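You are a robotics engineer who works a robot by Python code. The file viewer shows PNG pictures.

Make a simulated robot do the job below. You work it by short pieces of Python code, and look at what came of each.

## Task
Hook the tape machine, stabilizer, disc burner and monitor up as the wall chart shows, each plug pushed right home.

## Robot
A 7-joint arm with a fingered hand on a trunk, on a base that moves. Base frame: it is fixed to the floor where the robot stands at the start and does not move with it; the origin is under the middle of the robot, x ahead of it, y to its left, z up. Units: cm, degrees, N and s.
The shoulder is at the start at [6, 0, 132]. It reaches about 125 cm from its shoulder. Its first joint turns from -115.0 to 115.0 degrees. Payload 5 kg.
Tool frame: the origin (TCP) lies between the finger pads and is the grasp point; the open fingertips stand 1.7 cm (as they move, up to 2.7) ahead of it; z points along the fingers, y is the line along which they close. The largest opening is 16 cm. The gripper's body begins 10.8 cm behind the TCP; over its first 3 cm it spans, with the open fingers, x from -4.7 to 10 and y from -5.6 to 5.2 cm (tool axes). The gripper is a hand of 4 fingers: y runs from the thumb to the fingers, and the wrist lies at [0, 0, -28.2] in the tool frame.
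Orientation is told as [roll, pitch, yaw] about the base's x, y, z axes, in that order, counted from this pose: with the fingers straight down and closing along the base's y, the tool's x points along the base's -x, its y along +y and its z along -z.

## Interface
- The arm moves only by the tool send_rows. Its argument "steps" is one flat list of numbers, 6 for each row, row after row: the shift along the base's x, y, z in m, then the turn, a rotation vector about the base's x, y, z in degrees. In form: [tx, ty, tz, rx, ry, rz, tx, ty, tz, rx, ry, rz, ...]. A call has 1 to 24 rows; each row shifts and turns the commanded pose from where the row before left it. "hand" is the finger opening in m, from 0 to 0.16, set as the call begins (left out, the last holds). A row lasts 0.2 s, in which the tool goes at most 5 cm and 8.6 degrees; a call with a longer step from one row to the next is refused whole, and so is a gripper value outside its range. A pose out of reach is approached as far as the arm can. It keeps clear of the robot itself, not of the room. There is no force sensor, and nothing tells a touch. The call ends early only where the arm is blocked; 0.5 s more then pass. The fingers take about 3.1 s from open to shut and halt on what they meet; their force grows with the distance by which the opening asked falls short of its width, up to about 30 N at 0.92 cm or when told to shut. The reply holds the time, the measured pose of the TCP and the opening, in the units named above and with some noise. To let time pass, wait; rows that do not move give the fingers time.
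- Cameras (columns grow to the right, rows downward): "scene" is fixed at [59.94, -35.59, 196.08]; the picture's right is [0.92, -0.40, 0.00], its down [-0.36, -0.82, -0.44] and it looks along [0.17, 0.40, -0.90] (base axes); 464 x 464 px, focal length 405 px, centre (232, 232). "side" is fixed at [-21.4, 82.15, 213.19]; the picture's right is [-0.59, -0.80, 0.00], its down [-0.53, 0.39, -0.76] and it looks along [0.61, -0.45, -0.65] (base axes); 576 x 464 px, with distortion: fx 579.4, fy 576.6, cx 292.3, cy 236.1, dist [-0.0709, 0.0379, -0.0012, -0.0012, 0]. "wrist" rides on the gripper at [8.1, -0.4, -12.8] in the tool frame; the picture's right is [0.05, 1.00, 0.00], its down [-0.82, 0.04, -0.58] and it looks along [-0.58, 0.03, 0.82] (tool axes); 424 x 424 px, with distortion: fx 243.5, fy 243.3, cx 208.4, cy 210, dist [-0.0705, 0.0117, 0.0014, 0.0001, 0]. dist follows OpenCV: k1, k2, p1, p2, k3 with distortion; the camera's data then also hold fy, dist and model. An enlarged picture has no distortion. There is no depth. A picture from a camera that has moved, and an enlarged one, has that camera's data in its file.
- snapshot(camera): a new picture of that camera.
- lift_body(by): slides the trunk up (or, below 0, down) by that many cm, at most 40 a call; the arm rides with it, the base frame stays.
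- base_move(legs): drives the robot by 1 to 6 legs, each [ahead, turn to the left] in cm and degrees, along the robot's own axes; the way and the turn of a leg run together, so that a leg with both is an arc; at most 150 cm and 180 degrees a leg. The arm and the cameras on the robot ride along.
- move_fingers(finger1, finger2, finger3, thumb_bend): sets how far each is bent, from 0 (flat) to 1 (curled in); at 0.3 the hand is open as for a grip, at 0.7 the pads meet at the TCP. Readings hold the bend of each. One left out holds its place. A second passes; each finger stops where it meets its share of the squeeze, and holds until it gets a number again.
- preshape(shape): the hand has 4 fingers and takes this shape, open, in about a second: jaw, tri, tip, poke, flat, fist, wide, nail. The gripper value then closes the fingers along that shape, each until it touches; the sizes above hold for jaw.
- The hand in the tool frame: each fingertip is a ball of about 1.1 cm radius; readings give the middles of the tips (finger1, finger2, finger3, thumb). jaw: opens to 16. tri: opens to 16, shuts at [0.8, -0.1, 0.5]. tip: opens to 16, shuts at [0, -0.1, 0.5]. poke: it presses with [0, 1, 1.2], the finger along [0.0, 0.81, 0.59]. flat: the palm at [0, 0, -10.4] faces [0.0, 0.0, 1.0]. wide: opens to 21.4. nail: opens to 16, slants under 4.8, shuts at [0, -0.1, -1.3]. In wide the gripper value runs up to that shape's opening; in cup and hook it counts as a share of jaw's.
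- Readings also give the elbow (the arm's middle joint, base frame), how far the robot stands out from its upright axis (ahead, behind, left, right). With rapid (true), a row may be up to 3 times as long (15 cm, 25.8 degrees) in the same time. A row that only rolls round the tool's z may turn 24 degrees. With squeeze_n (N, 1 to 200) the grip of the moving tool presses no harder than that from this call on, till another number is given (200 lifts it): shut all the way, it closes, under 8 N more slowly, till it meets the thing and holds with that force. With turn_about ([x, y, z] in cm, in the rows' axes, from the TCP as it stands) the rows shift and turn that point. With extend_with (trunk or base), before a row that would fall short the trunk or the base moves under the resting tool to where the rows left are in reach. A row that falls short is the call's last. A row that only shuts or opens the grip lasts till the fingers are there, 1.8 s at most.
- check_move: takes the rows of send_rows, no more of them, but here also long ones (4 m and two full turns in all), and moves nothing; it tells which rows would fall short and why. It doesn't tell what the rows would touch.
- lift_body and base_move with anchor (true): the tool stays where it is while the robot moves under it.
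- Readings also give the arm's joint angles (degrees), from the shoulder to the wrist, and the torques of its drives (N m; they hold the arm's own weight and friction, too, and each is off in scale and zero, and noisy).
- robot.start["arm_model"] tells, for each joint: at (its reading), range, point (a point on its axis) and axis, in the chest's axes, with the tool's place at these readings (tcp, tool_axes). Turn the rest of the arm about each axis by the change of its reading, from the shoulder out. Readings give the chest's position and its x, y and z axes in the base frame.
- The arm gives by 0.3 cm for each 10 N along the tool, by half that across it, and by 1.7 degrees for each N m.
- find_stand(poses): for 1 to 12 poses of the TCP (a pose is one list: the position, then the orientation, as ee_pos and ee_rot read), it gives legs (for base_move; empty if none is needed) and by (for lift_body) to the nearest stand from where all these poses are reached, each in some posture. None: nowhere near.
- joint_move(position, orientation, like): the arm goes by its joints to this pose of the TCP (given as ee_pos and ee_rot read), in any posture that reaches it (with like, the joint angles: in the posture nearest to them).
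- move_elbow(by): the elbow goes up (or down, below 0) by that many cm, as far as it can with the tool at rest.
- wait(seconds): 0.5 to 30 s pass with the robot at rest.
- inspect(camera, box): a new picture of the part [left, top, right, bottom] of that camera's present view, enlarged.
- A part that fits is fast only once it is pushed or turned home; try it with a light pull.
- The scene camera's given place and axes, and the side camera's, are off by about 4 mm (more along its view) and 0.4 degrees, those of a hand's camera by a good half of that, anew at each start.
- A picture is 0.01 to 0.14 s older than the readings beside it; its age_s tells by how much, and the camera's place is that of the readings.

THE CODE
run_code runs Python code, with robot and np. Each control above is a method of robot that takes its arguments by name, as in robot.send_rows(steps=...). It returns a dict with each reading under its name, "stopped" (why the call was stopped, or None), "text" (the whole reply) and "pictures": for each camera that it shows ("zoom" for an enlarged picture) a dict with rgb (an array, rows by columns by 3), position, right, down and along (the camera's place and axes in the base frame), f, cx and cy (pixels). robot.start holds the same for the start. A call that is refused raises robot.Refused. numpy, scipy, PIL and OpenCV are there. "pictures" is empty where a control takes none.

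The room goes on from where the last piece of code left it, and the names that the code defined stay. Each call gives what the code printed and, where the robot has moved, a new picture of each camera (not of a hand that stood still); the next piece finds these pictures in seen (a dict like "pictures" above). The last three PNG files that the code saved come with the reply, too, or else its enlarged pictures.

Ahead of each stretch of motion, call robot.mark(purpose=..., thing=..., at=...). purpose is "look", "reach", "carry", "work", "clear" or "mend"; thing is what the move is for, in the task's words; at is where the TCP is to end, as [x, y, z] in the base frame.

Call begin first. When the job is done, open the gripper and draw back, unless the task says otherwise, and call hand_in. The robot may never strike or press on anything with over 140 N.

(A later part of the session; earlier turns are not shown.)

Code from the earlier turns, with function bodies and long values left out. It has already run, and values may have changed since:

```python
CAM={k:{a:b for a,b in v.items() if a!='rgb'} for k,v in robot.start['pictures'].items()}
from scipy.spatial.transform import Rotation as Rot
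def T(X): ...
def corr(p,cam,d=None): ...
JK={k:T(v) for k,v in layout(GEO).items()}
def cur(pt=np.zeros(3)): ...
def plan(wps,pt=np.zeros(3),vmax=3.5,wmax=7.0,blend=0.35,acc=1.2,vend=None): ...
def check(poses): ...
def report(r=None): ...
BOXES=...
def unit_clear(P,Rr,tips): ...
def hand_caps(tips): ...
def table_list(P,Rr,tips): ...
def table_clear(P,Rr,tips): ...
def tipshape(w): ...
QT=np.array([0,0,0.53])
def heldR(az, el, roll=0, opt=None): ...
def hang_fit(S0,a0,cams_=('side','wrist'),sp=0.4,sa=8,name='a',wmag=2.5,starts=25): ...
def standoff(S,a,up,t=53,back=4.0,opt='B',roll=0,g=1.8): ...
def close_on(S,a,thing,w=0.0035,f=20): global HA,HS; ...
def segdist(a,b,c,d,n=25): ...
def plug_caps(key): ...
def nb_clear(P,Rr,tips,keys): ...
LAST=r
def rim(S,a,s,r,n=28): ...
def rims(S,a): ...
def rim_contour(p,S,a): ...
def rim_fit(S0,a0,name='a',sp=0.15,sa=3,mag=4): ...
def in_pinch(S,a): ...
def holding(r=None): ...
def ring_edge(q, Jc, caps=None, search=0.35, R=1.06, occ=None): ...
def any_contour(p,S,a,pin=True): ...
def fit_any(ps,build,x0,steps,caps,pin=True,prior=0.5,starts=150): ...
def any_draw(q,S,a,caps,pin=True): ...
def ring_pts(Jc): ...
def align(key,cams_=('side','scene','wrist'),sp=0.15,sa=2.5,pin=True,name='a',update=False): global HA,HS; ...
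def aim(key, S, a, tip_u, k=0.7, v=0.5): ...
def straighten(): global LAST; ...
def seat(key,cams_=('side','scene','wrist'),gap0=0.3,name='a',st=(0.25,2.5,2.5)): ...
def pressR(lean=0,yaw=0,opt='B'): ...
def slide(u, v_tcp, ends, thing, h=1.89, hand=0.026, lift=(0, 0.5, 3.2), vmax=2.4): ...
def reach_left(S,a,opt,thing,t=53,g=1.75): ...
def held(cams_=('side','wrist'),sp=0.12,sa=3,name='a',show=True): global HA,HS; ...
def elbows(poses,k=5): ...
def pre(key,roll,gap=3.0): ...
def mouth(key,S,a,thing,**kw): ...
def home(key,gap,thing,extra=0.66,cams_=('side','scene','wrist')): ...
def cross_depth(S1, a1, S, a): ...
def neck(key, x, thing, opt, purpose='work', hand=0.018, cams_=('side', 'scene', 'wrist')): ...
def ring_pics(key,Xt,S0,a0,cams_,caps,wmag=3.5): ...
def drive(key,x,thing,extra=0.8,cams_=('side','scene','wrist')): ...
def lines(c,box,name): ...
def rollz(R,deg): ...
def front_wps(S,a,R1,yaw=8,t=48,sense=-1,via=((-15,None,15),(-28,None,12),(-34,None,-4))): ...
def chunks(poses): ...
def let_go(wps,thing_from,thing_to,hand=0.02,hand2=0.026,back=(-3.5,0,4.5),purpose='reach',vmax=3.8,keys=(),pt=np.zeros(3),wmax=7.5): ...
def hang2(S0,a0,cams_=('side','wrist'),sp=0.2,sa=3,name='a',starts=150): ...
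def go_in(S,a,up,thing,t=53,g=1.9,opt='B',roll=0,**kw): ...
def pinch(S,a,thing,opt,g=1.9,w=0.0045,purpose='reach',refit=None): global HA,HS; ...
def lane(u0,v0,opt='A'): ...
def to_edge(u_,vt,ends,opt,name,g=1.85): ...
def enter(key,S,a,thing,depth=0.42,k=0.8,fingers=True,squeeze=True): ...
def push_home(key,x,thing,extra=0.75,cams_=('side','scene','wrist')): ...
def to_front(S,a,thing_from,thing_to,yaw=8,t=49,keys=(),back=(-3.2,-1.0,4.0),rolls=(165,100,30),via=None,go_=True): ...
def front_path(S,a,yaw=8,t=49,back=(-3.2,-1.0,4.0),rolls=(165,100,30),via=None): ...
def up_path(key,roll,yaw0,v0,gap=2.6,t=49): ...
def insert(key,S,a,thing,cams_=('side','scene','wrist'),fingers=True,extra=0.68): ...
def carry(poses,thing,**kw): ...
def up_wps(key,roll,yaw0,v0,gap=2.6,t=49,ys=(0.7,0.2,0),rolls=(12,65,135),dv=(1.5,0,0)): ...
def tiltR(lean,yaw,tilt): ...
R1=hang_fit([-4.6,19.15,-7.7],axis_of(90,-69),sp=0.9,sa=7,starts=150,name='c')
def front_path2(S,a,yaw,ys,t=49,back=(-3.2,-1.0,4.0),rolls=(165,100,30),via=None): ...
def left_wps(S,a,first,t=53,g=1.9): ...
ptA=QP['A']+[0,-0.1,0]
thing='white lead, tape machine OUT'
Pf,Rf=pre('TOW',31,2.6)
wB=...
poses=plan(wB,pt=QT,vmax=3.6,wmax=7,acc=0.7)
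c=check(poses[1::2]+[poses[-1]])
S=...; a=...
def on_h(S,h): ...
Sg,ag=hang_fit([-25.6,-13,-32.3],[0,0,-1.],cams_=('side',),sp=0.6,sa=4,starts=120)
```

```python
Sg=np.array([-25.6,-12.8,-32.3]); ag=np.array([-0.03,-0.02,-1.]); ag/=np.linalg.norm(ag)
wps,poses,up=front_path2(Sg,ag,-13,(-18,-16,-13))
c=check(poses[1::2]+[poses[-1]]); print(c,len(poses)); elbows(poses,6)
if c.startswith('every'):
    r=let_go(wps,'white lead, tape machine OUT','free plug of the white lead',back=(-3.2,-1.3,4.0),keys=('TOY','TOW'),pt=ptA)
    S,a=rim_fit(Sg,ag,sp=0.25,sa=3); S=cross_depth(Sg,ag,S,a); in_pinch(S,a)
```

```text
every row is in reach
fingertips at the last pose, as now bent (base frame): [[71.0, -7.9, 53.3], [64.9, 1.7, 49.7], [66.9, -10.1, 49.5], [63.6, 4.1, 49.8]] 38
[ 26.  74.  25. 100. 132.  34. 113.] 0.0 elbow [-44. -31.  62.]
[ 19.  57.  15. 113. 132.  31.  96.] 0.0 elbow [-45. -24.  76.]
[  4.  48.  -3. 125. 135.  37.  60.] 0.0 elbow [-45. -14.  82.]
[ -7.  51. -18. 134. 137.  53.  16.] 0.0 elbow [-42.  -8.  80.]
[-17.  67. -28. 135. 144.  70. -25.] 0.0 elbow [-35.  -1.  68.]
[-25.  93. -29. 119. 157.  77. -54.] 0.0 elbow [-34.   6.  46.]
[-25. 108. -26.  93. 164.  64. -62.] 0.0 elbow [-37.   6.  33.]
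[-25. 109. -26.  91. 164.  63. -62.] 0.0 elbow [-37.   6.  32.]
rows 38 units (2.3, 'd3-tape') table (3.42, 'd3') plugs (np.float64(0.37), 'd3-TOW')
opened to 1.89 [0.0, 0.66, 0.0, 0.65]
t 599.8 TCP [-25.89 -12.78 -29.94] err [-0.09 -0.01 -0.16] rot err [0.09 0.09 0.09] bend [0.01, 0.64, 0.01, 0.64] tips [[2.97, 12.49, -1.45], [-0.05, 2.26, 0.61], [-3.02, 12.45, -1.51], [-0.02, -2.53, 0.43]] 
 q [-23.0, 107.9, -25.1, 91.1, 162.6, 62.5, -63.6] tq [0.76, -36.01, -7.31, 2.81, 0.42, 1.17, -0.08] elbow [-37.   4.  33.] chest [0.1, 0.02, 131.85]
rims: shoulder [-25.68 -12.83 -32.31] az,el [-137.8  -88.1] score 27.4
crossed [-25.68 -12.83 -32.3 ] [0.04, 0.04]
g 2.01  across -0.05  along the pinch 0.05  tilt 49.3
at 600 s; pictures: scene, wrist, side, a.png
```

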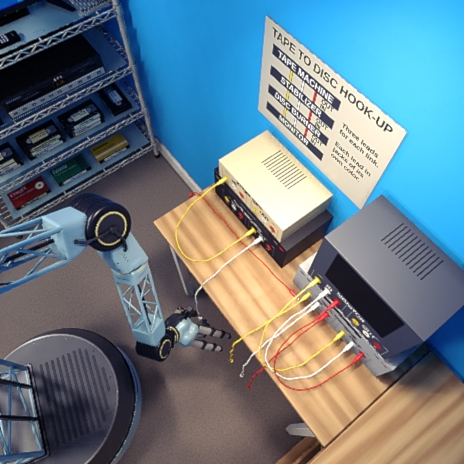

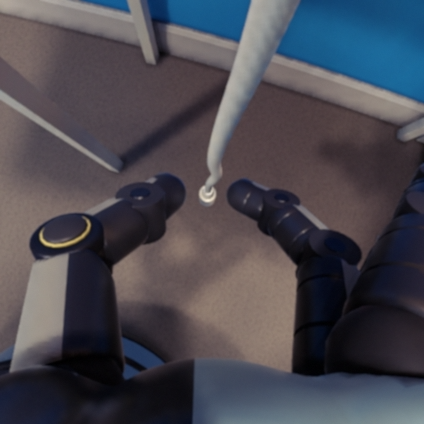

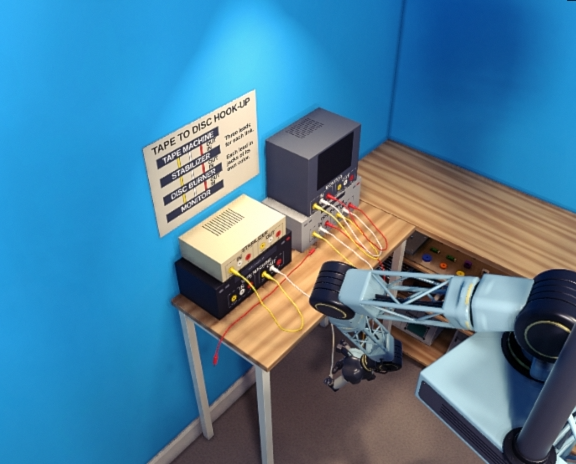

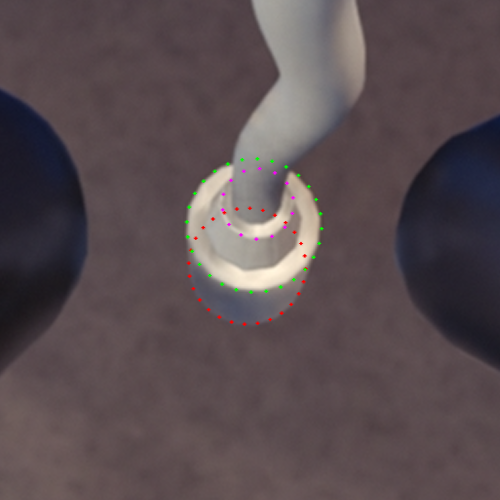

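```python
thing='white lead, stabilizer IN'
r=pinch(S,a,thing,'A')
S,a=held(cams_=('wrist',),sp=0.08,sa=2,name='b')
w2=up_wps('SIW',34,-13,Sg[1],ys=(-16,-22,-25),rolls=(12,70,147),dv=(-0.5,0,0))
poses=plan(w2,pt=QT,vmax=3.6,wmax=7.5,acc=0.8)
c=check(poses[1::2]+[poses[-1]]); print(c,len(poses))
print('max dist to first plug',max(np.linalg.norm(p-(JK['TOW']+[-4,0,0])) for p,R_ in poses))
print([nb_clear(p,R_,LAST['fingertips'],('TOY','SIY'))[0] for p,R_ in poses[-6:]])
if c.startswith('every') and r['grip_width']>0.7:
    carry(poses,thing); report()
    S,a=align('SIW',update=True)
```

```text
rows 4 least clearance (29.2, 'cam-tape') (8.01, 'cam')
closed: tips 2.73 apart, width 0.96 [0.2, 0.69, 0.16, 0.68]
held: shoulder [-1.41 -0.13  1.98] axis [-0.65 -0.04  0.76] score 9.3 | world [-25.79 -12.67 -32.32] [147.8 -87.9] g 2.02  across -0.14  along the pinch -0.06  tilt 49.6
every row is in reach
fingertips at the last pose, as now bent (base frame): [[76.6, 29.8, 100.3], [81.1, 22.0, 97.5], [80.7, 28.8, 104.6], [81.7, 19.6, 96.1]] 36
max dist to first plug 40.91096261358072
[(np.float64(6.45), 'd1-SIY'), (np.float64(4.5), 'd1-SIY'), (np.float64(2.88), 'd1-SIY'), (np.float64(1.93), 'd1-SIY'), (np.float64(1.42), 'd1-SIY'), (np.float64(1.22), 'd1-SIY')]
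rows 36 least clearance (3.4, 'd3-stab') (8.1, 'cam')
width 0.87 tips 2.94
width 0.87 tips 2.94
t 610.0 TCP [-5.    0.95 16.95] err [ 0.02  0.21 -0.22] rot err [-0.21  0.26  0.09] bend [0.27, 0.69, 0.19, 0.68] tips [[2.95, 9.52, 0.36], [-0.09, 1.32, 0.63], [-2.95, 10.11, 0.28], [-0.02, -1.62, 0.4]] 
 q [22.7, 63.3, 34.2, 112.8, 152.7, 32.2, 100.7] tq [0.58, -39.15, 10.49, -4.89, -0.33, 1.85, 0.07] elbow [-44. -27.  71.] chest [-0.02, -0.01, 131.98]
wrist ring off [ 0.   -0.01  0.08] share 0.43 score 0.53
shoulder - jack [-2.45  0.19 -0.29] (expected [-2.56  0.16 -0.22] ) tip - jack [-1.08  0.17 -0.27] az,el [-1.2  0.9] score 56.2 | in hand [-1.43 -0.14  2.11] [-0.67 -0.04  0.74]
at 610 s; pictures: scene, wrist, side, b.png, a.png
```

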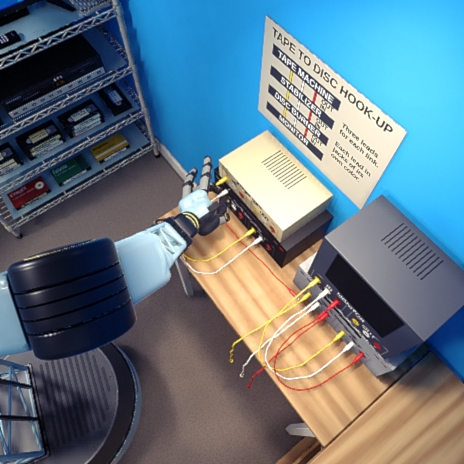

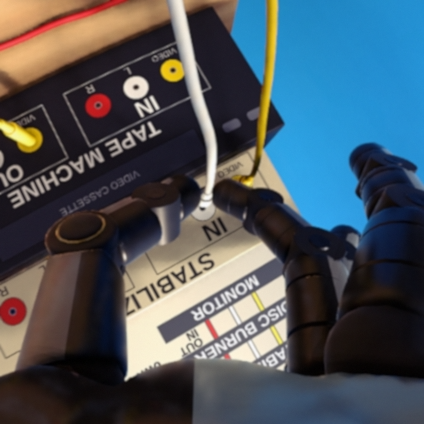

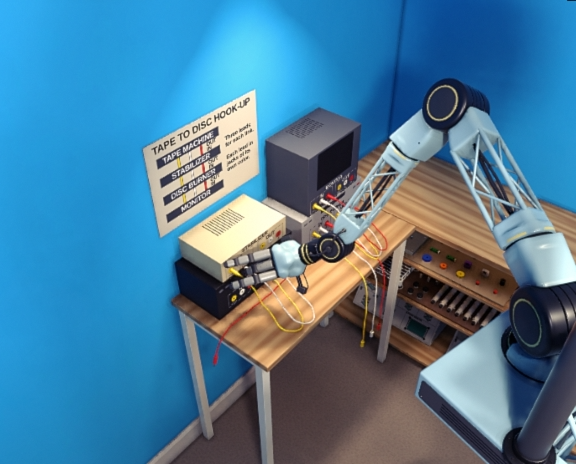

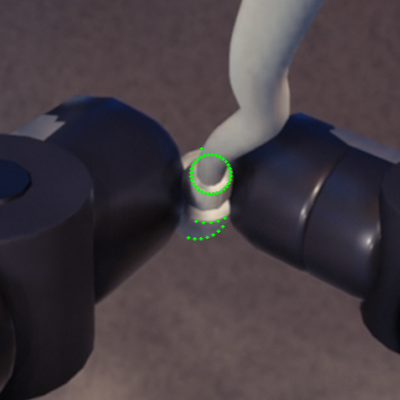

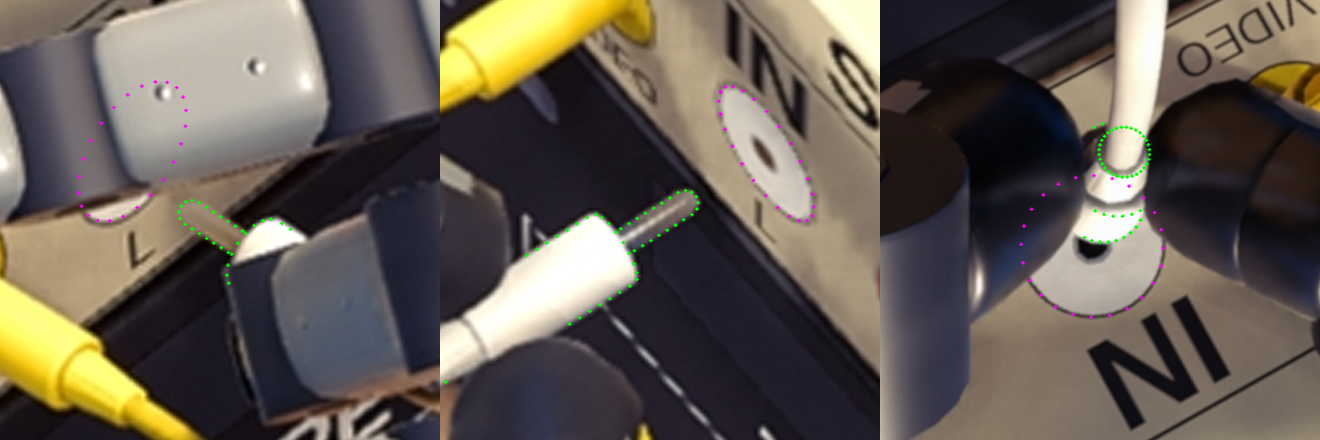

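```python
x=insert('SIW',S,a,thing,cams_=('scene','wrist'))
```

```text
rows 2 least clearance (2.52, 'd3-stab') (14.92, 'm3')
wrist ring off [ 0.   -0.04  0.05] share 0.29 score 0.59
shoulder - jack [-1.6  -0.12  0.02] (expected [-1.57 -0.13  0.  ] ) tip - jack [-0.22 -0.13  0.03] az,el [-0.8  0.3] score 40.4 | in hand [-1.42 -0.12  2.08] [-0.67 -0.05  0.74]
g 2.10  across -0.01  along the pinch -0.02  tilt 47.8
rows 3 least clearance (1.88, 'd3-stab') (15.06, 'm3')
lag -0.05 tq [0.13, -40.62, 11.49, -6.41, -0.38, 2.04, 0.08]
rows 2 least clearance (1.88, 'd3-stab') (15.06, 'm3')
squeezed: tips 2.76 apart
bend [0.02, 0.7, 0.1, 0.68] tips apart 2.76 [[2.99, 12.32, -1.28], [-0.01, 1.22, 0.5], [-2.99, 11.41, -0.56], [0.02, -1.54, 0.32]]
bend [0.0, 0.7, 0.04, 0.68] tips apart 2.76 [[2.98, 12.53, -1.44], [-0.01, 1.22, 0.5], [-2.97, 12.05, -1.11], [0.02, -1.54, 0.32]]
wrist ring off [ 0.   -0.08  0.07] share 0.24 score 0.59
SIW gap 1.08 az -0.9 el -1.6 score 27.4 | in hand [-1.3  -0.13  2.01] [-0.65 -0.07  0.76]
g 1.97  across -0.02  along the pinch -0.00  tilt 49.4
rows 6 least clearance (0.18, 'd3-stab') (15.12, 'm3')
t 616.1 TCP [-2.32  0.67 17.17] err [-0.53  0.05 -0.41] rot err [-0.34  0.5  -0.  ] bend [0.0, 0.7, 0.04, 0.68] tips [[2.98, 12.53, -1.44], [-0.01, 1.22, 0.5], [-3.0, 12.11, -1.19], [0.04, -1.36, 0.3]] 
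 q [22.4, 64.0, 35.3, 108.6, 151.5, 27.2, 102.2] tq [2.01, -46.35, 14.62, -15.92, -0.13, 5.22, 0.15] elbow [-44. -27.  70.] chest [-0.23, 0.15, 131.93]
wrist ring off [ 0.    0.08 -0.48] share 0.19 score 0.40
SIW gap -0.02 az 0.4 el 0.5 score 16.6 | in hand [-1.32 -0.12  1.94] [-0.67 -0.03  0.74]
g 1.94  across -0.04  along the pinch -0.06  tilt 48.0
rows 3 least clearance (0.45, 'd3-stab') (15.2, 'm3')
t 616.9 TCP [-2.45  0.55 17.18] err [ 0.07 -0.07 -0.3 ] rot err [-0.37  0.29 -0.14] bend [0.0, 0.7, 0.04, 0.68] tips [[2.98, 12.53, -1.44], [-0.01, 1.22, 0.5], [-3.0, 12.11, -1.19], [0.04, -1.36, 0.3]] 
 q [22.5, 63.9, 35.1, 109.0, 151.7, 27.9, 102.0] tq [2.24, -41.55, 10.12, -5.94, -0.22, 2.06, 0.04] elbow [-44. -27.  71.] chest [0.16, 0.05, 131.83]
wrist ring off [ 0.   -0.12 -0.  ] share 0.19 score 0.52
SIW gap 0.01 az -0.3 el -1.2 score 23.4 | in hand [-1.36 -0.03  2.05] [-0.65 -0.06  0.76]
at 617 s; pictures: scene, wrist, side, c.png, b.png, a.png
```

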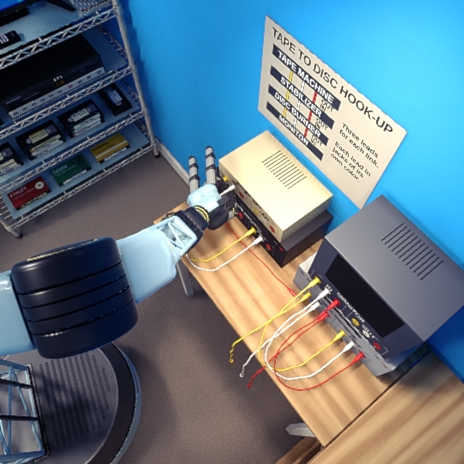

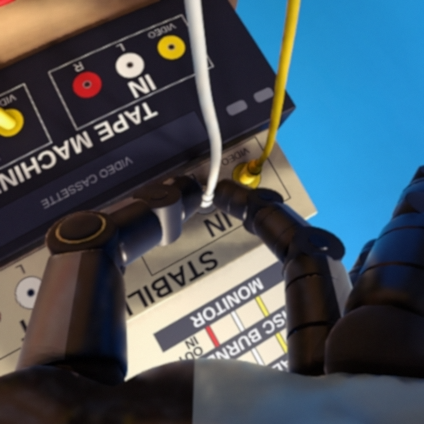

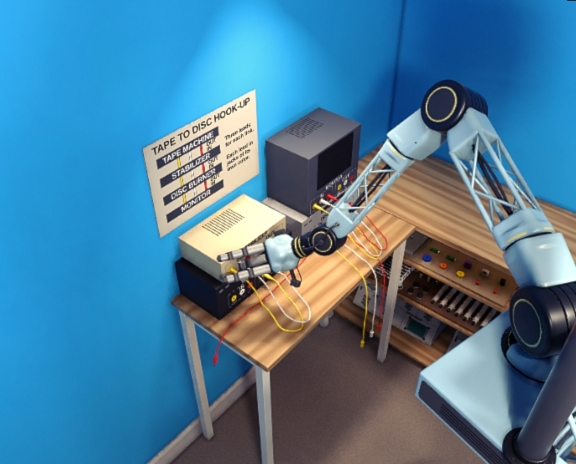

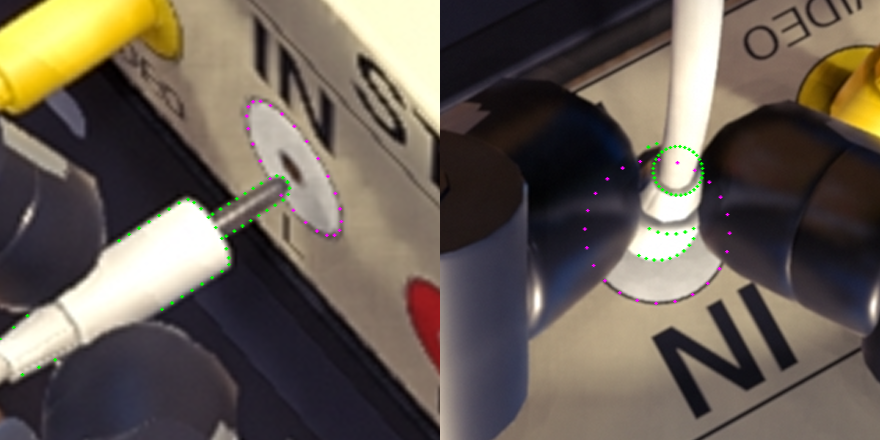

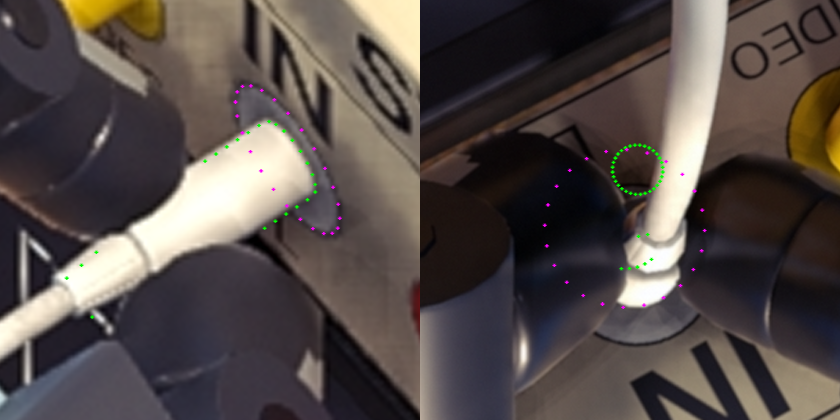

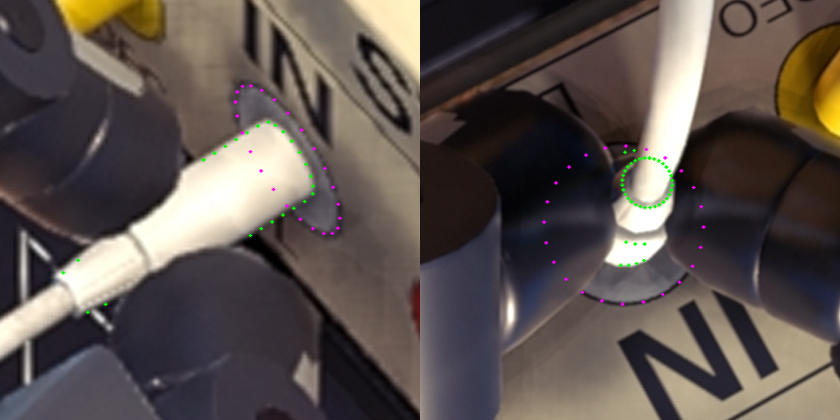

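```python
S2,a2=hang_fit(np.array(R1[0]),R1[1],cams_=('side',),sp=0.1,sa=3,name='a',starts=40)
print(on_h(S2,-7.63))
S1=on_h(S2,-7.63); a1=np.array(R1[1])/np.linalg.norm(R1[1])
wps=left_wps(S1,a1,[((-10.5,13,24),tiltR(22,48,-5))])
P,Rr=cur(ptA); poses=plan([(P+np.array([-3.2,-1.3,4.0]),Rr)]+wps,pt=ptA,vmax=3.6,wmax=7,acc=0.9)
elbows(poses,4); print(check(poses[1::2]+[poses[-1]]),len(poses))
tp=tipshape(2.6)
print([ (unit_clear(p,R_,tp),table_clear(p,R_,tp),nb_clear(p,R_,tp,('SIY','SIW'))[0]) for p,R_ in poses[::3]+[poses[-1]]])
print(BOXES)
```

```text
plug: shoulder [-5.02 19.08 -7.82] az,el [ 95.2 -68.7] score 34.8
[-5.13 19.17 -7.63]
[ 23.  63.  36. 110. 151.  28. 102.] 0.0 elbow [-44. -27.  71.]
[ 22.  54.  35. 115. 147.  19.  99.] 0.0 elbow [-47. -24.  78.]
[ 13.  48.  34. 112. 141.   1.  92.] 0.0 elbow [-46. -17.  83.]
[  4.  49.  34. 104. 135. -20.  84.] 0.0 elbow [-44. -11.  82.]
[ -9.  65.  33.  81. 133. -48.  68.] 0.0 elbow [-36.  -3.  70.]
[-20.  82.  30.  59. 128. -61.  49.] 0.0 elbow [-33.   6.  55.]
[-20.  86.  29.  57. 126. -58.  47.] 0.0 elbow [-33.   6.  52.]
every row is in reach
fingertips at the last pose, as now bent (base frame): [[65.3, 32.6, 77.3], [75.6, 37.6, 74.2], [64.2, 38.2, 75.4], [78.1, 38.2, 74.3]] 24
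[((1.25, 'd3-stab'), (15.17, 'd3'), (np.float64(0.66), 'd3-SIW')), ((4.4, 'd3-stab'), (19.13, 'd3'), (np.float64(2.74), 'd3-SIW')), ((5.45, 'd3-stab'), (20.52, 'd3'), (np.float64(3.98), 'd3-SIY')), ((6.61, 'd3-stab'), (21.78, 'd3'), (np.float64(5.74), 'd3-SIY')), ((6.42, 'm3-stab'), (20.37, 'd1'), (np.float64(7.67), 'd3-SIY')), ((5.13, 'p3-stab'), (13.36, 'd3'), (np.float64(8.35), 'm3-SIY')), ((7.01, 'cam-stab'), (6.42, 'd3'), (np.float64(9.15), 'cam-SIY')), ((3.6, 'cam-tape'), (1.25, 'd0'), (np.float64(9.13), 'cam-SIY')), ((3.27, 'cam-tape'), (0.6, 'd0'), (np.float64(9.84), 'cam-SIY'))]
{'tape': ([0, -22.4, 0], [24, 11, 12.1]), 'stab': ([0, -19.9, 12], [22, 8.3, 21.3]), 'burner': ([0, -62, 0], [24, -27.5, 12.1]), 'monitor': ([0, -59.3, 12], [24, -30.6, 36.6]), 'wall': ([21, -200, -80], [40, 200, 200])}
at 617 s; pictures: scene, wrist, side, a.png
```

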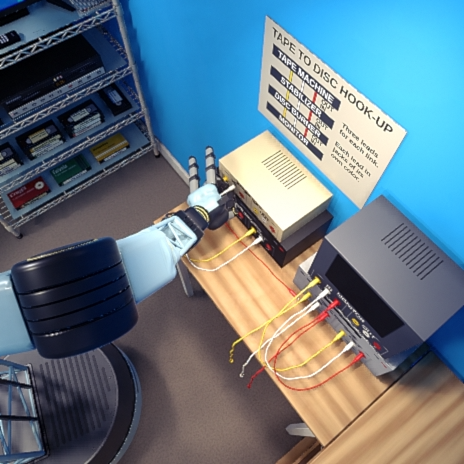

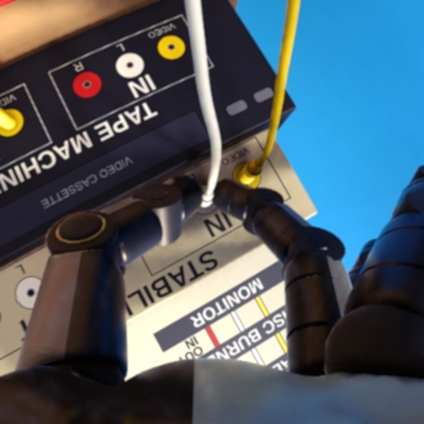

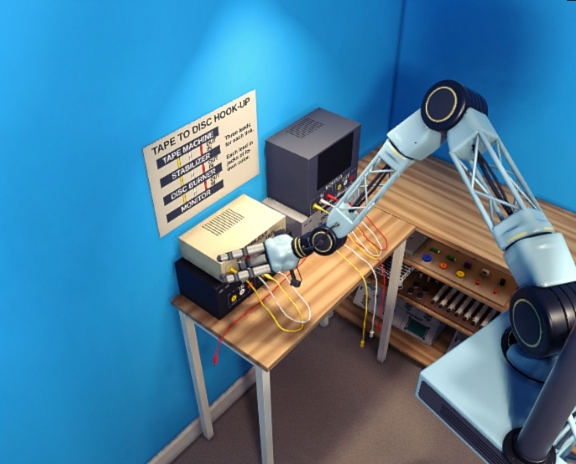

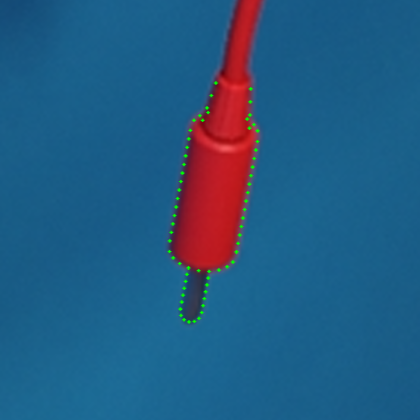

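```python
def left_wps(S,a,first,t=53,g=1.9,roll=0):
    err=np.array([0.05,0.1,-0.22])
    Pg,Rg=standoff(S,a,(0,1,0),t,3.5,'A',roll,g); M,_=standoff(S,a,(0,1,0),t,0,'A',roll,g)
    return first+[(Pg+[0,1.4,7.0],Rot.from_euler('z',-12,degrees=True).as_matrix()@Rg),(Pg-err,Rg),(M-err,Rg)]
wps=left_wps(S1,a1,[((-10.5,13,24),tiltR(22,48,-5))],roll=5)
Pc,Rc=cur()
for w in (2.0,2.3,2.6): print(w,nb_clear(Pc,Rc,tipshape(w),('SIY',)))
P,Rr=cur(ptA); poses=plan([(P+np.array([-3.2,-1.3,4.0]),Rr)]+wps,pt=ptA,vmax=3.8,wmax=7.5,acc=0.9)
print(table_list(*poses[-1],tipshape(2.4))[:3],unit_clear(*poses[-1],tipshape(2.4)))
c=check(poses[1::2]+[poses[-1]]); print(c,len(poses))
if c.startswith('every') and nb_clear(Pc,Rc,tipshape(2.3),('SIY',))[0][0]>0.1:
    r=let_go(wps,'white lead, stabilizer IN','plug of the red lead',hand=0.023,back=(-3.2,-1.3,4.0),keys=('SIY','SIW'),pt=ptA)
    S,a=rim_fit(S1,a1,sp=0.3,sa=3); S=cross_depth(S1,a1,S,a); in_pinch(S,a)
```

```text
2.0 [(np.float64(0.52), 'd1-SIY'), (np.float64(1.89), 'm1-SIY')]
2.3 [(np.float64(0.47), 'd1-SIY'), (np.float64(1.93), 'm1-SIY')]
2.6 [(np.float64(0.43), 'd1-SIY'), (np.float64(1.98), 'm1-SIY')]
[(1.49, 'd0'), (1.84, 'm0'), (2.94, 'm3')] (3.09, 'cam-tape')
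every row is in reach
fingertips at the last pose, as now bent (base frame): [[65.0, 33.5, 77.8], [75.6, 37.6, 74.3], [64.4, 39.1, 75.9], [78.2, 38.0, 74.4]] 23
rows 23 units (2.22, 'd3-stab') table (1.49, 'd0') plugs (np.float64(0.52), 'd3-SIW')
opened to 2.25 [0.04, 0.64, 0.02, 0.64]
t 623.7 TCP [-5.26 18.64 -5.37] err [-0.08  0.17 -0.23] rot err [-0.26 -0.17  0.2 ] bend [0.01, 0.64, 0.02, 0.64] tips [[3.02, 12.5, -1.53], [0.03, 2.12, 0.75], [-3.02, 12.53, -1.48], [0.11, -2.39, 0.38]] 
 q [-18.7, 88.6, 32.7, 52.5, 124.6, -63.4, 48.8] tq [1.18, -50.96, 7.01, -9.32, -0.36, -0.54, -0.03] elbow [-33.   5.  50.] chest [-0.01, 0.01, 132.01]
rims: shoulder [-5.13 19.25 -7.61] az,el [ 96.1 -68.2] score 26.8
crossed [-5.12 19.24 -7.57] [0.03, 0.03]
g 1.86  across -0.07  along the pinch -0.25  tilt 52.7
at 624 s; pictures: scene, wrist, side, a.png
```

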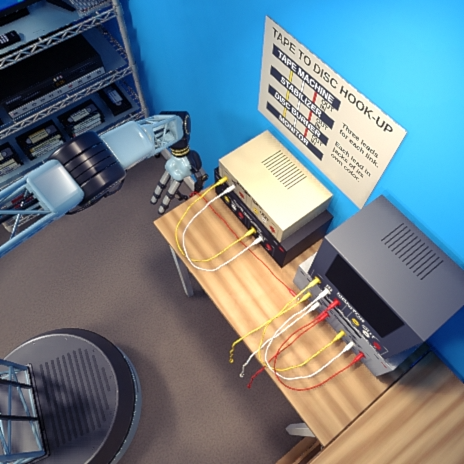

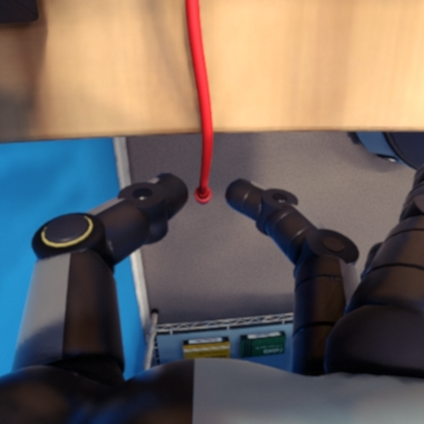

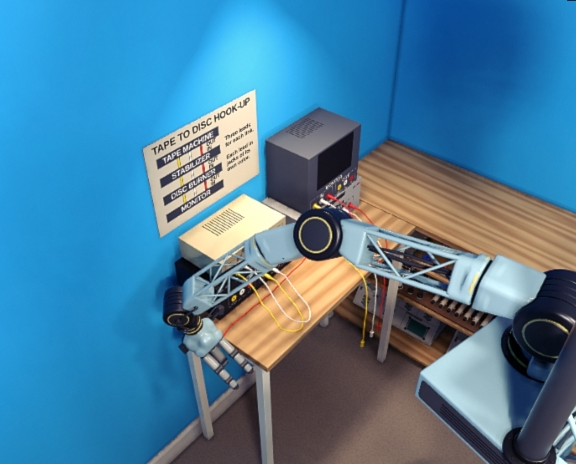

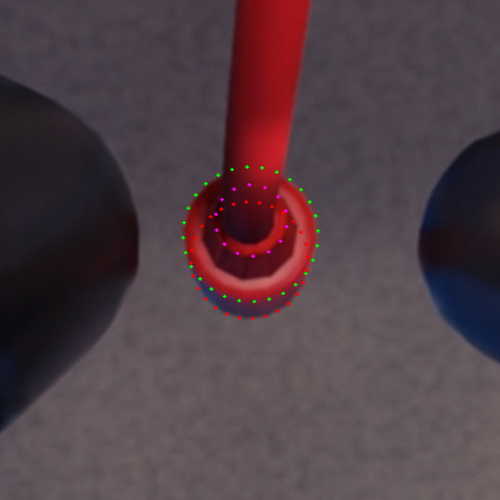

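```python
thing='red lead, tape machine OUT'
r=pinch(S,a,thing,'A',g=1.92)
S_,a_=held(cams_=('wrist',),sp=0.08,sa=2,name='b')
wA=[((-5.6,22,2),heldR(90,-57,4)),((-7,23.5,14),heldR(80,-32)),((-10,24,34),heldR(60,-27)),((-13,25,54),heldR(42,-27))]
poses=plan(wA,pt=QT,vmax=3.2,wmax=6,acc=0.7)
c=check(poses[1::2]+[poses[-1]]); print(c,len(poses))
if c.startswith('every') and r['grip_width']>0.7:
    r=carry(poses,thing); report(r)
```

```text
rows 4 least clearance (3.09, 'cam-tape') (1.5, 'd0')
closed: tips 2.89 apart, width 0.81 [0.21, 0.69, 0.22, 0.68]
held: shoulder [-1.22 -0.14  1.94] axis [-0.6  -0.03  0.8 ] score 12.4 | world [-5.21 19.29 -7.53] [ 91.  -68.7] g 1.86  across -0.12  along the pinch -0.09  tilt 52.8
every row is in reach
fingertips at the last pose, as now bent (base frame): [[57.6, 45.3, 132.6], [66.5, 43.1, 133.8], [60.4, 49.9, 135.1], [68.9, 41.4, 134.1]] 24
rows 24 least clearance (3.16, 'cam-tape') (1.16, 'd0')
width 0.82 tips 2.89
t 630.9 TCP [-13.17  24.95  54.22] err [ 0.    0.1  -0.26] rot err [-0.32 -0.19 -0.03] bend [0.26, 0.69, 0.27, 0.68] tips [[3.04, 9.47, 0.47], [-0.01, 1.29, 0.61], [-3.03, 9.44, 0.46], [-0.11, -1.6, 0.29]] 
 q [16.8, 34.5, 67.4, 99.0, 143.6, -44.3, 92.3] tq [1.05, -28.19, 10.38, -14.47, -0.11, 1.09, -0.05] elbow [-55. -13.  92.] chest [-0.02, 0.0, 132.06]
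at 631 s; pictures: scene, wrist, side, b.png
```

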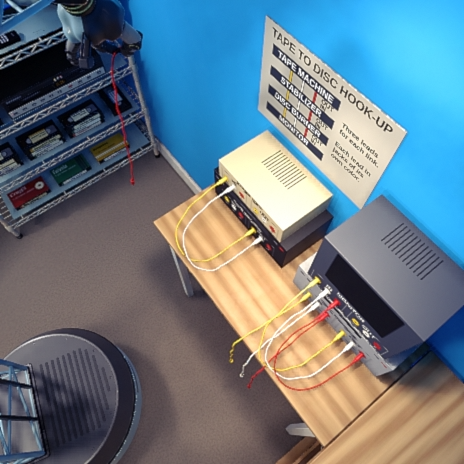

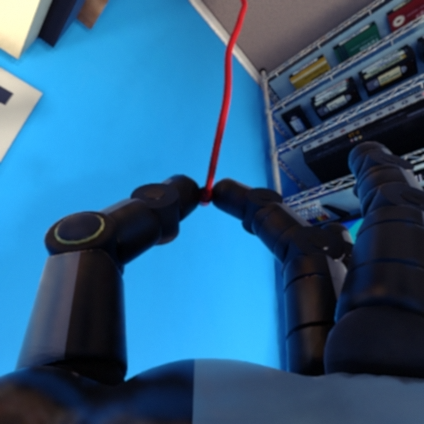

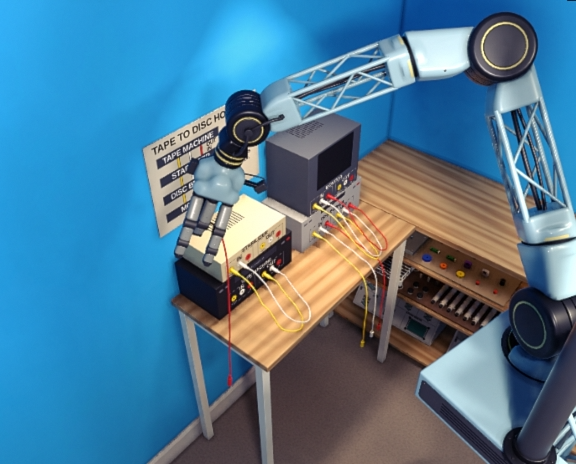

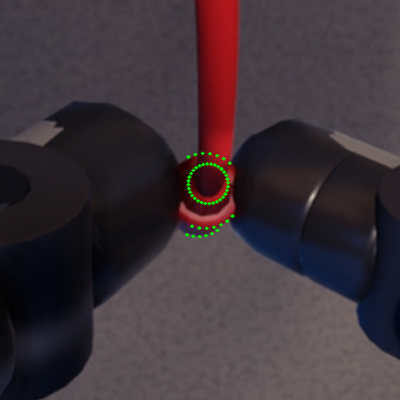

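```python
S_,a_=held(cams_=('wrist',),sp=0.08,sa=2,show=False)
Pf,Rf=pre('TOR',31,2.6)
wB=[((-25.5,18,55),heldR(18,-27)),((-26.5,-4,55),heldR(4,-25,4)),((-25,-17,51),heldR(0,-22,10)),((-22,-17.5,24),heldR(0,-8,16)),(Pf+[-3.2,-0.6,2.6],Rf),(Pf,Rf)]
poses=plan(wB,pt=QT,vmax=3.6,wmax=7,acc=0.7)
c=check(poses[1::2]+[poses[-1]]); print(c,len(poses))
print([nb_clear(p,R_,LAST['fingertips'],('TOY','TOW','SIY','SIW'))[0] for p,R_ in poses[-6:]])
if c.startswith('every'):
    carry(poses,thing); report()
    S,a=align('TOR',update=True)
```

```text
held: shoulder [-1.27 -0.17  1.9 ] axis [-0.61  0.    0.79] score 9.6 | world [-11.64  26.2   53.11] [ 43.6 -26.4] g 1.86  across -0.16  along the pinch -0.17  tilt 52.1
every row is in reach
fingertips at the last pose, as now bent (base frame): [[81.7, 13.1, 87.6], [85.5, 5.6, 85.4], [85.8, 11.5, 91.7], [85.9, 3.0, 84.1]] 33
[(np.float64(7.65), 'd1-TOW'), (np.float64(5.05), 'd1-TOW'), (np.float64(3.19), 'd1-TOW'), (np.float64(1.97), 'd1-TOW'), (np.float64(1.3), 'd1-TOW'), (np.float64(1.04), 'd1-TOW')]
rows 33 least clearance (1.57, 'd2-tape') (2.85, 'm3')
width 0.71 tips 2.76
width 0.73 tips 2.76
t 643.5 TCP [ -4.93 -16.38   4.89] err [-0.05 -0.09 -0.35] rot err [-0.42  0.3  -0.14] bend [0.27, 0.69, 0.27, 0.68] tips [[2.96, 9.39, 0.5], [-0.01, 1.29, 0.61], [-3.03, 9.44, 0.46], [0.02, -1.47, 0.26]] 
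 q [30.9, 75.3, 26.4, 99.8, 128.9, 33.1, 114.0] tq [0.66, -42.01, 9.83, -5.09, -0.24, 2.04, 0.13] elbow [-46. -35.  61.] chest [0.01, -0.05, 131.99]
wrist ring off [ 0.   -0.1  -0.05] share 0.33 score 0.58
shoulder - jack [-2.44  0.06 -0.31] (expected [-2.57 -0.09 -0.34] ) tip - jack [-1.06 -0.01 -0.31] az,el [-2.9 -0.1] score 37.2 | in hand [-1.31 -0.03  2.03] [-0.63 -0.04  0.77]
at 645 s; pictures: scene, wrist, side, a.png
```

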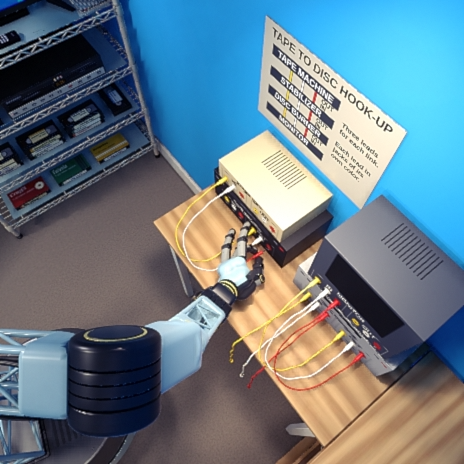

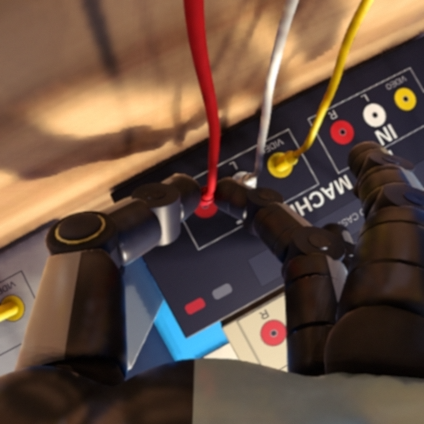

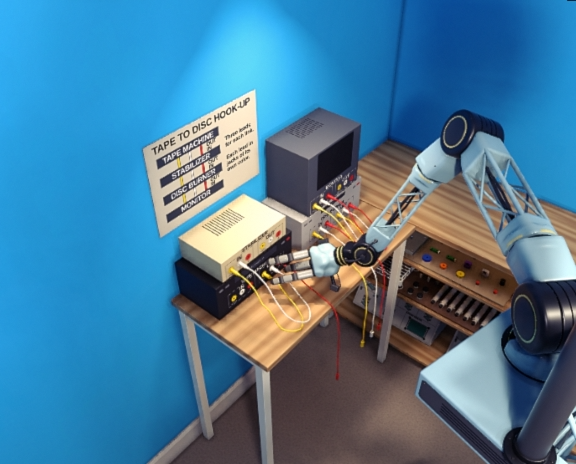

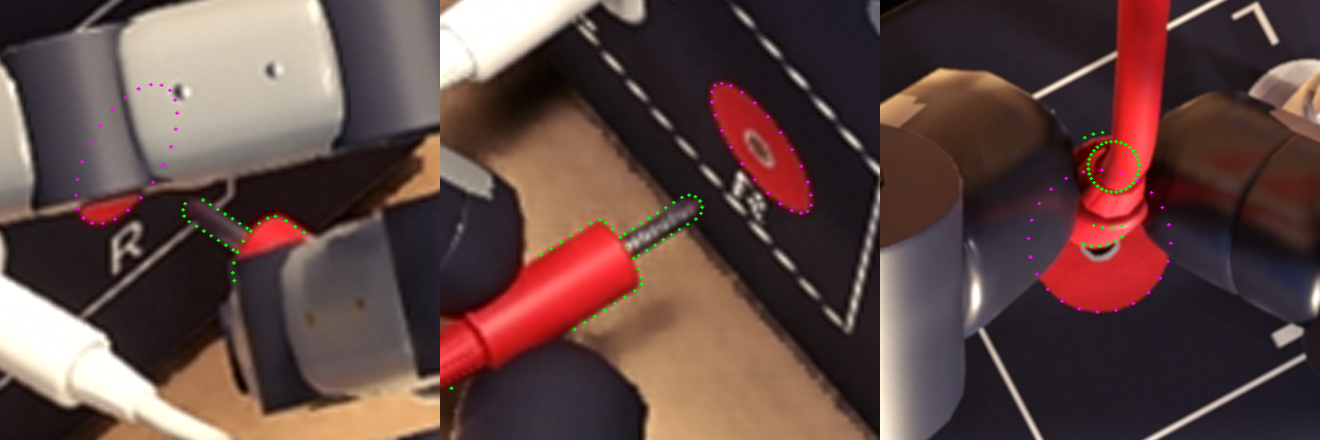

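```python
x=insert('TOR',S,a,thing,cams_=('scene','wrist'))
```

```text
rows 2 least clearance (1.02, 'd2-tape') (3.06, 'm3')
wrist ring off [ 0.   -0.1  -0.08] share 0.24 score 0.60
shoulder - jack [-1.75  0.01  0.09] (expected [-1.74  0.01  0.04] ) tip - jack [-0.37 -0.01  0.1 ] az,el [-0.9  0.3] score 27.9 | in hand [-1.34 -0.    2.  ] [-0.64 -0.04  0.77]
g 1.98  across -0.09  along the pinch 0.08  tilt 50.2
rows 3 least clearance (0.23, 'd2-stab') (3.13, 'm3')
lag -0.00 tq [0.18, -44.42, 12.29, -6.52, -0.06, 2.6, 0.05]
rows 2 least clearance (0.23, 'd2-stab') (3.13, 'm3')
squeezed: tips 2.63 apart
bend [0.01, 0.69, 0.01, 0.68] tips apart 2.63 [[3.03, 12.46, -1.56], [-0.02, 1.17, 0.55], [-3.02, 12.51, -1.42], [-0.01, -1.46, 0.24]]
wrist ring off [ 0.   -0.09 -0.05] share 0.22 score 0.57
TOR gap 0.96 az -3.6 el -1.6 score 19.8 | in hand [-1.31 -0.09  1.88] [-0.63 -0.1   0.77]
g 1.87  across -0.15  along the pinch 0.10  tilt 50.4
rows 6 least clearance (0.11, 'd3-tape') (3.16, 'm3')
t 650.2 TCP [ -2.14 -16.46   5.1 ] err [-0.5  -0.05 -0.48] rot err [-0.26  0.52  0.17] bend [0.0, 0.7, 0.0, 0.68] tips [[2.98, 12.47, -1.67], [-0.02, 1.17, 0.55], [-2.94, 12.62, -1.62], [0.03, -1.39, 0.22]] 
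 q [31.5, 77.0, 29.0, 94.9, 121.2, 28.3, 119.5] tq [-1.12, -48.84, 16.83, -10.52, 0.46, 4.54, 0.06] elbow [-47. -35.  60.] chest [-0.05, -0.08, 131.99]
wrist ring off [ 0.   -0.11 -0.03] share 0.19 score 0.49
TOR gap -0.00 az -2.1 el -0.0 score 16.7 | in hand [-1.23 -0.06  1.81] [-0.65 -0.06  0.76]
g 1.78  across -0.11  along the pinch 0.05  tilt 49.6
rows 3 least clearance (0.36, 'd3-tape') (3.19, 'm3')
t 651.1 TCP [ -2.23 -16.45   5.26] err [ 0.11 -0.04 -0.22] rot err [-0.3   0.31 -0.06] bend [0.0, 0.7, 0.0, 0.68] tips [[2.98, 12.47, -1.67], [-0.02, 1.17, 0.55], [-2.94, 12.62, -1.62], [-0.04, -1.44, 0.32]] 
 q [31.5, 76.8, 28.9, 95.3, 121.8, 28.9, 118.8] tq [0.31, -44.49, 12.18, -3.8, -0.33, 2.48, 0.17] elbow [-46. -35.  59.] chest [0.03, -0.07, 132.05]
wrist ring off [ 0.  -0.1  0. ] share 0.19 score 0.48
TOR gap 0.03 az -2.0 el -0.7 score 17.1 | in hand [-1.21 -0.11  1.89] [-0.64 -0.06  0.77]
at 651 s; pictures: scene, wrist, side, c.png, b.png, a.png
```

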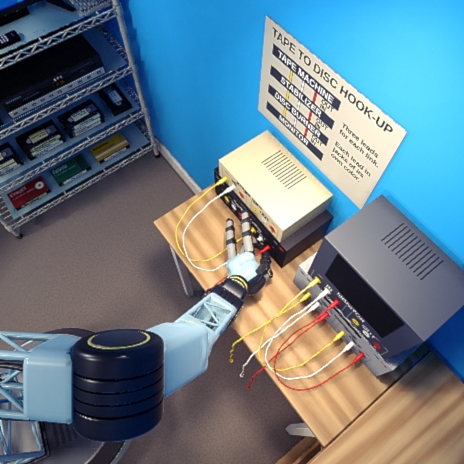

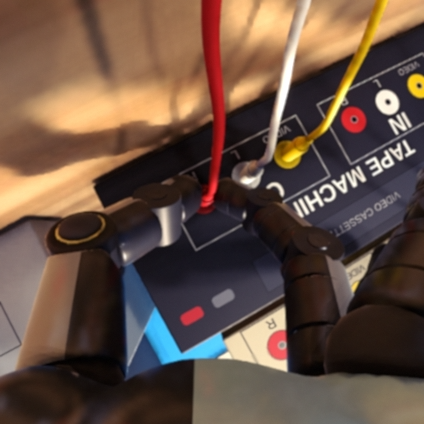

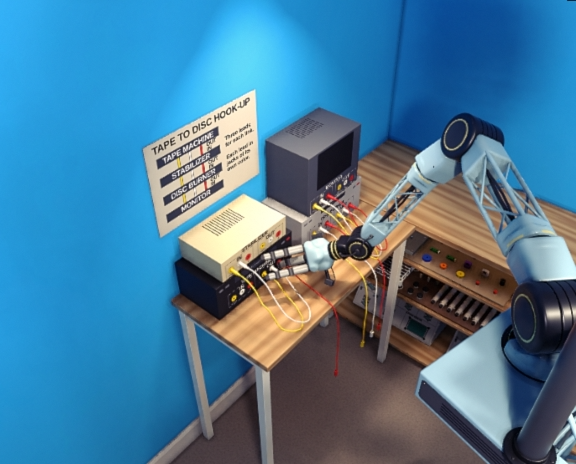

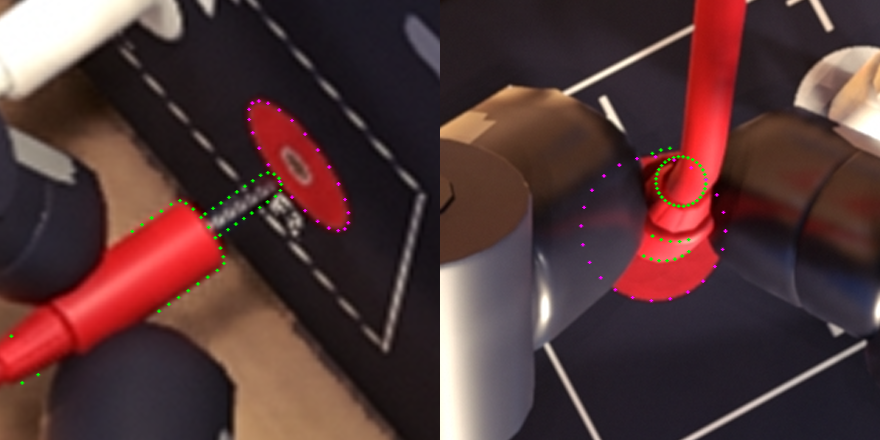

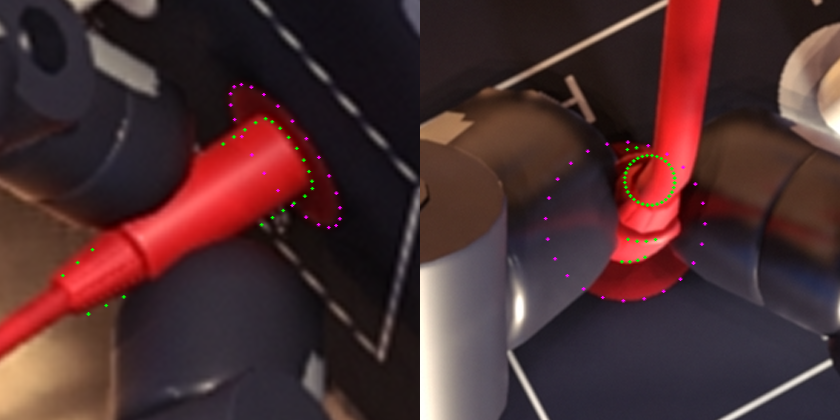

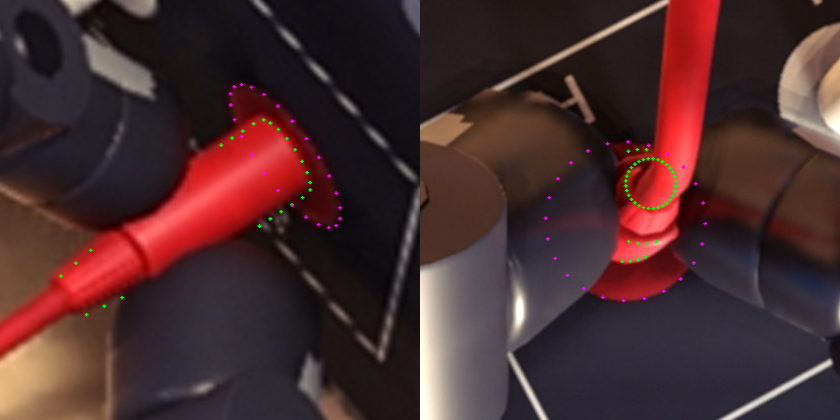

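```python
for i in range(3): seat('TOR',('scene',),gap0=0.04,st=(0.1,1.5,1.5))
seat('SIW',('scene','side'),gap0=0.04,st=(0.1,1.5,1.5),name='b')
seat('BIR',('scene',),gap0=0.04,st=(0.1,1.5,1.5),name='c')
```

```text
TOR gap 0.01 az -1.5 el -0.6 score 8.7 | in hand [-1.22 -0.11  1.9 ] [-0.63 -0.06  0.77]
TOR gap 0.01 az -1.5 el -0.6 score 8.7 | in hand [-1.22 -0.11  1.9 ] [-0.63 -0.06  0.77]
TOR gap 0.01 az -1.5 el -0.6 score 8.7 | in hand [-1.22 -0.11  1.9 ] [-0.63 -0.06  0.77]
SIW gap 0.04 az -0.1 el -1.3 score 47.6 | in hand [-2.73 20.76  1.4 ] [-0.62 -0.04  0.79]
BIR gap 0.03 az 0.5 el -0.1 score 19.8 | in hand [-10.89 -21.86  -6.78] [-0.63 -0.02  0.78]
at 651 s; pictures: a.png, b.png, c.png
```

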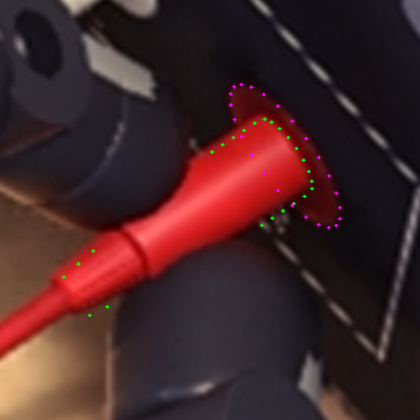

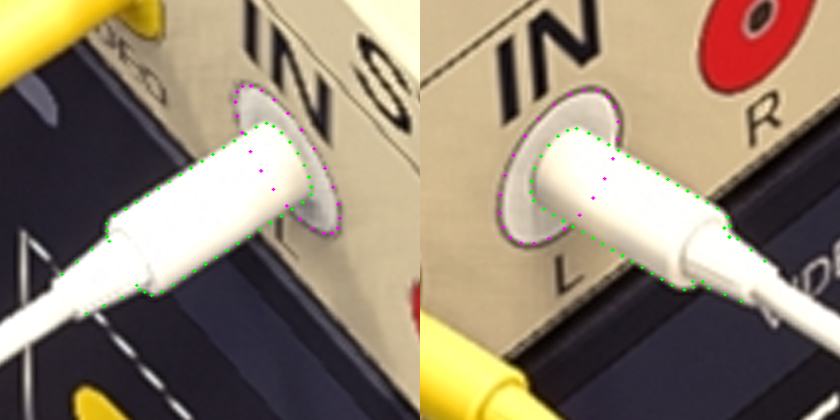

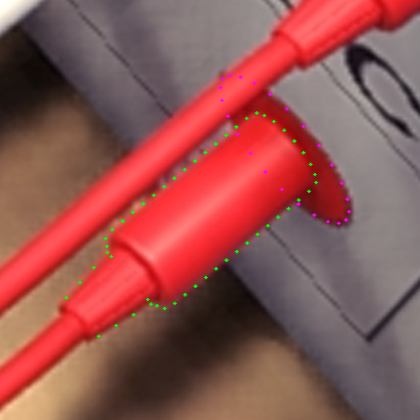

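```python
Sg,ag=hang_fit([-25.6,-16.3,-32.3],[0,0,-1.],cams_=('side',),sp=0.6,sa=4,starts=120)
print(on_h(Sg,-32.3))
Sy,ay=hang_fit([-25.6,-30.9,-32.3],[0,0,-1.],cams_=('side','scene'),sp=0.4,sa=4,starts=80,name='b')
Sg=on_h(Sg,-32.3)
wps,poses,up=front_path2(Sg,ag,-9,(-14,-12,-9),via=[(-13,-16.5,15.5),(-26,-16.5,15),(-33,-16.5,2)])
c=check(poses[1::2]+[poses[-1]]); print(c,len(poses)); elbows(poses,6)
def cord_clear(poses,tips,S):
    c0=np.array([S[0],S[1],S[2]-1.4]); c1=np.array([-25.0,S[1],-3.])
    return min((round(segdist(P+R_@a_,P+R_@b_,c0,c1)-r_-0.3,2),nm,i) for i,(P,R_) in enumerate(poses) for a_,b_,r_,nm in hand_caps(tips))
print(cord_clear(poses,tipshape(2.6),Sy))
```

```text
plug: shoulder [-25.21 -16.09 -33.56] az,el [ 11.9 -88. ] score 22.6
[-25.7  -15.33 -32.3 ]
plug: shoulder [-25.52 -31.37 -32.24] az,el [ 67.1 -89. ] score 55.2
every row is in reach
fingertips at the last pose, as now bent (base frame): [[70.4, -11.0, 53.2], [65.3, -0.8, 49.6], [66.4, -12.7, 49.1], [64.1, 1.5, 49.8]] 38
[ 32.  76.  29.  97. 122.  29. 119.] 0.0 elbow [-47. -35.  60.]
[ 23.  57.  17. 112. 130.  28.  97.] 0.0 elbow [-47. -27.  76.]
[  6.  48.  -3. 125. 137.  37.  60.] 0.0 elbow [-45. -15.  82.]
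[ -5.  51. -19. 134. 138.  52.  17.] 0.0 elbow [-42.  -9.  80.]
[-15.  68. -28. 134. 145.  70. -24.] 0.0 elbow [-35.  -2.  67.]
[-23.  94. -29. 119. 160.  79. -53.] 0.0 elbow [-34.   4.  45.]
[-17. 107. -22.  92. 164.  66. -68.] 0.0 elbow [-36.  -0.  33.]
[-17. 108. -22.  91. 164.  65. -68.] 0.0 elbow [-37.  -0.  33.]
(np.float64(2.28), 'd0', 34)
at 651 s; pictures: scene, wrist, side, a.png, b.png
```

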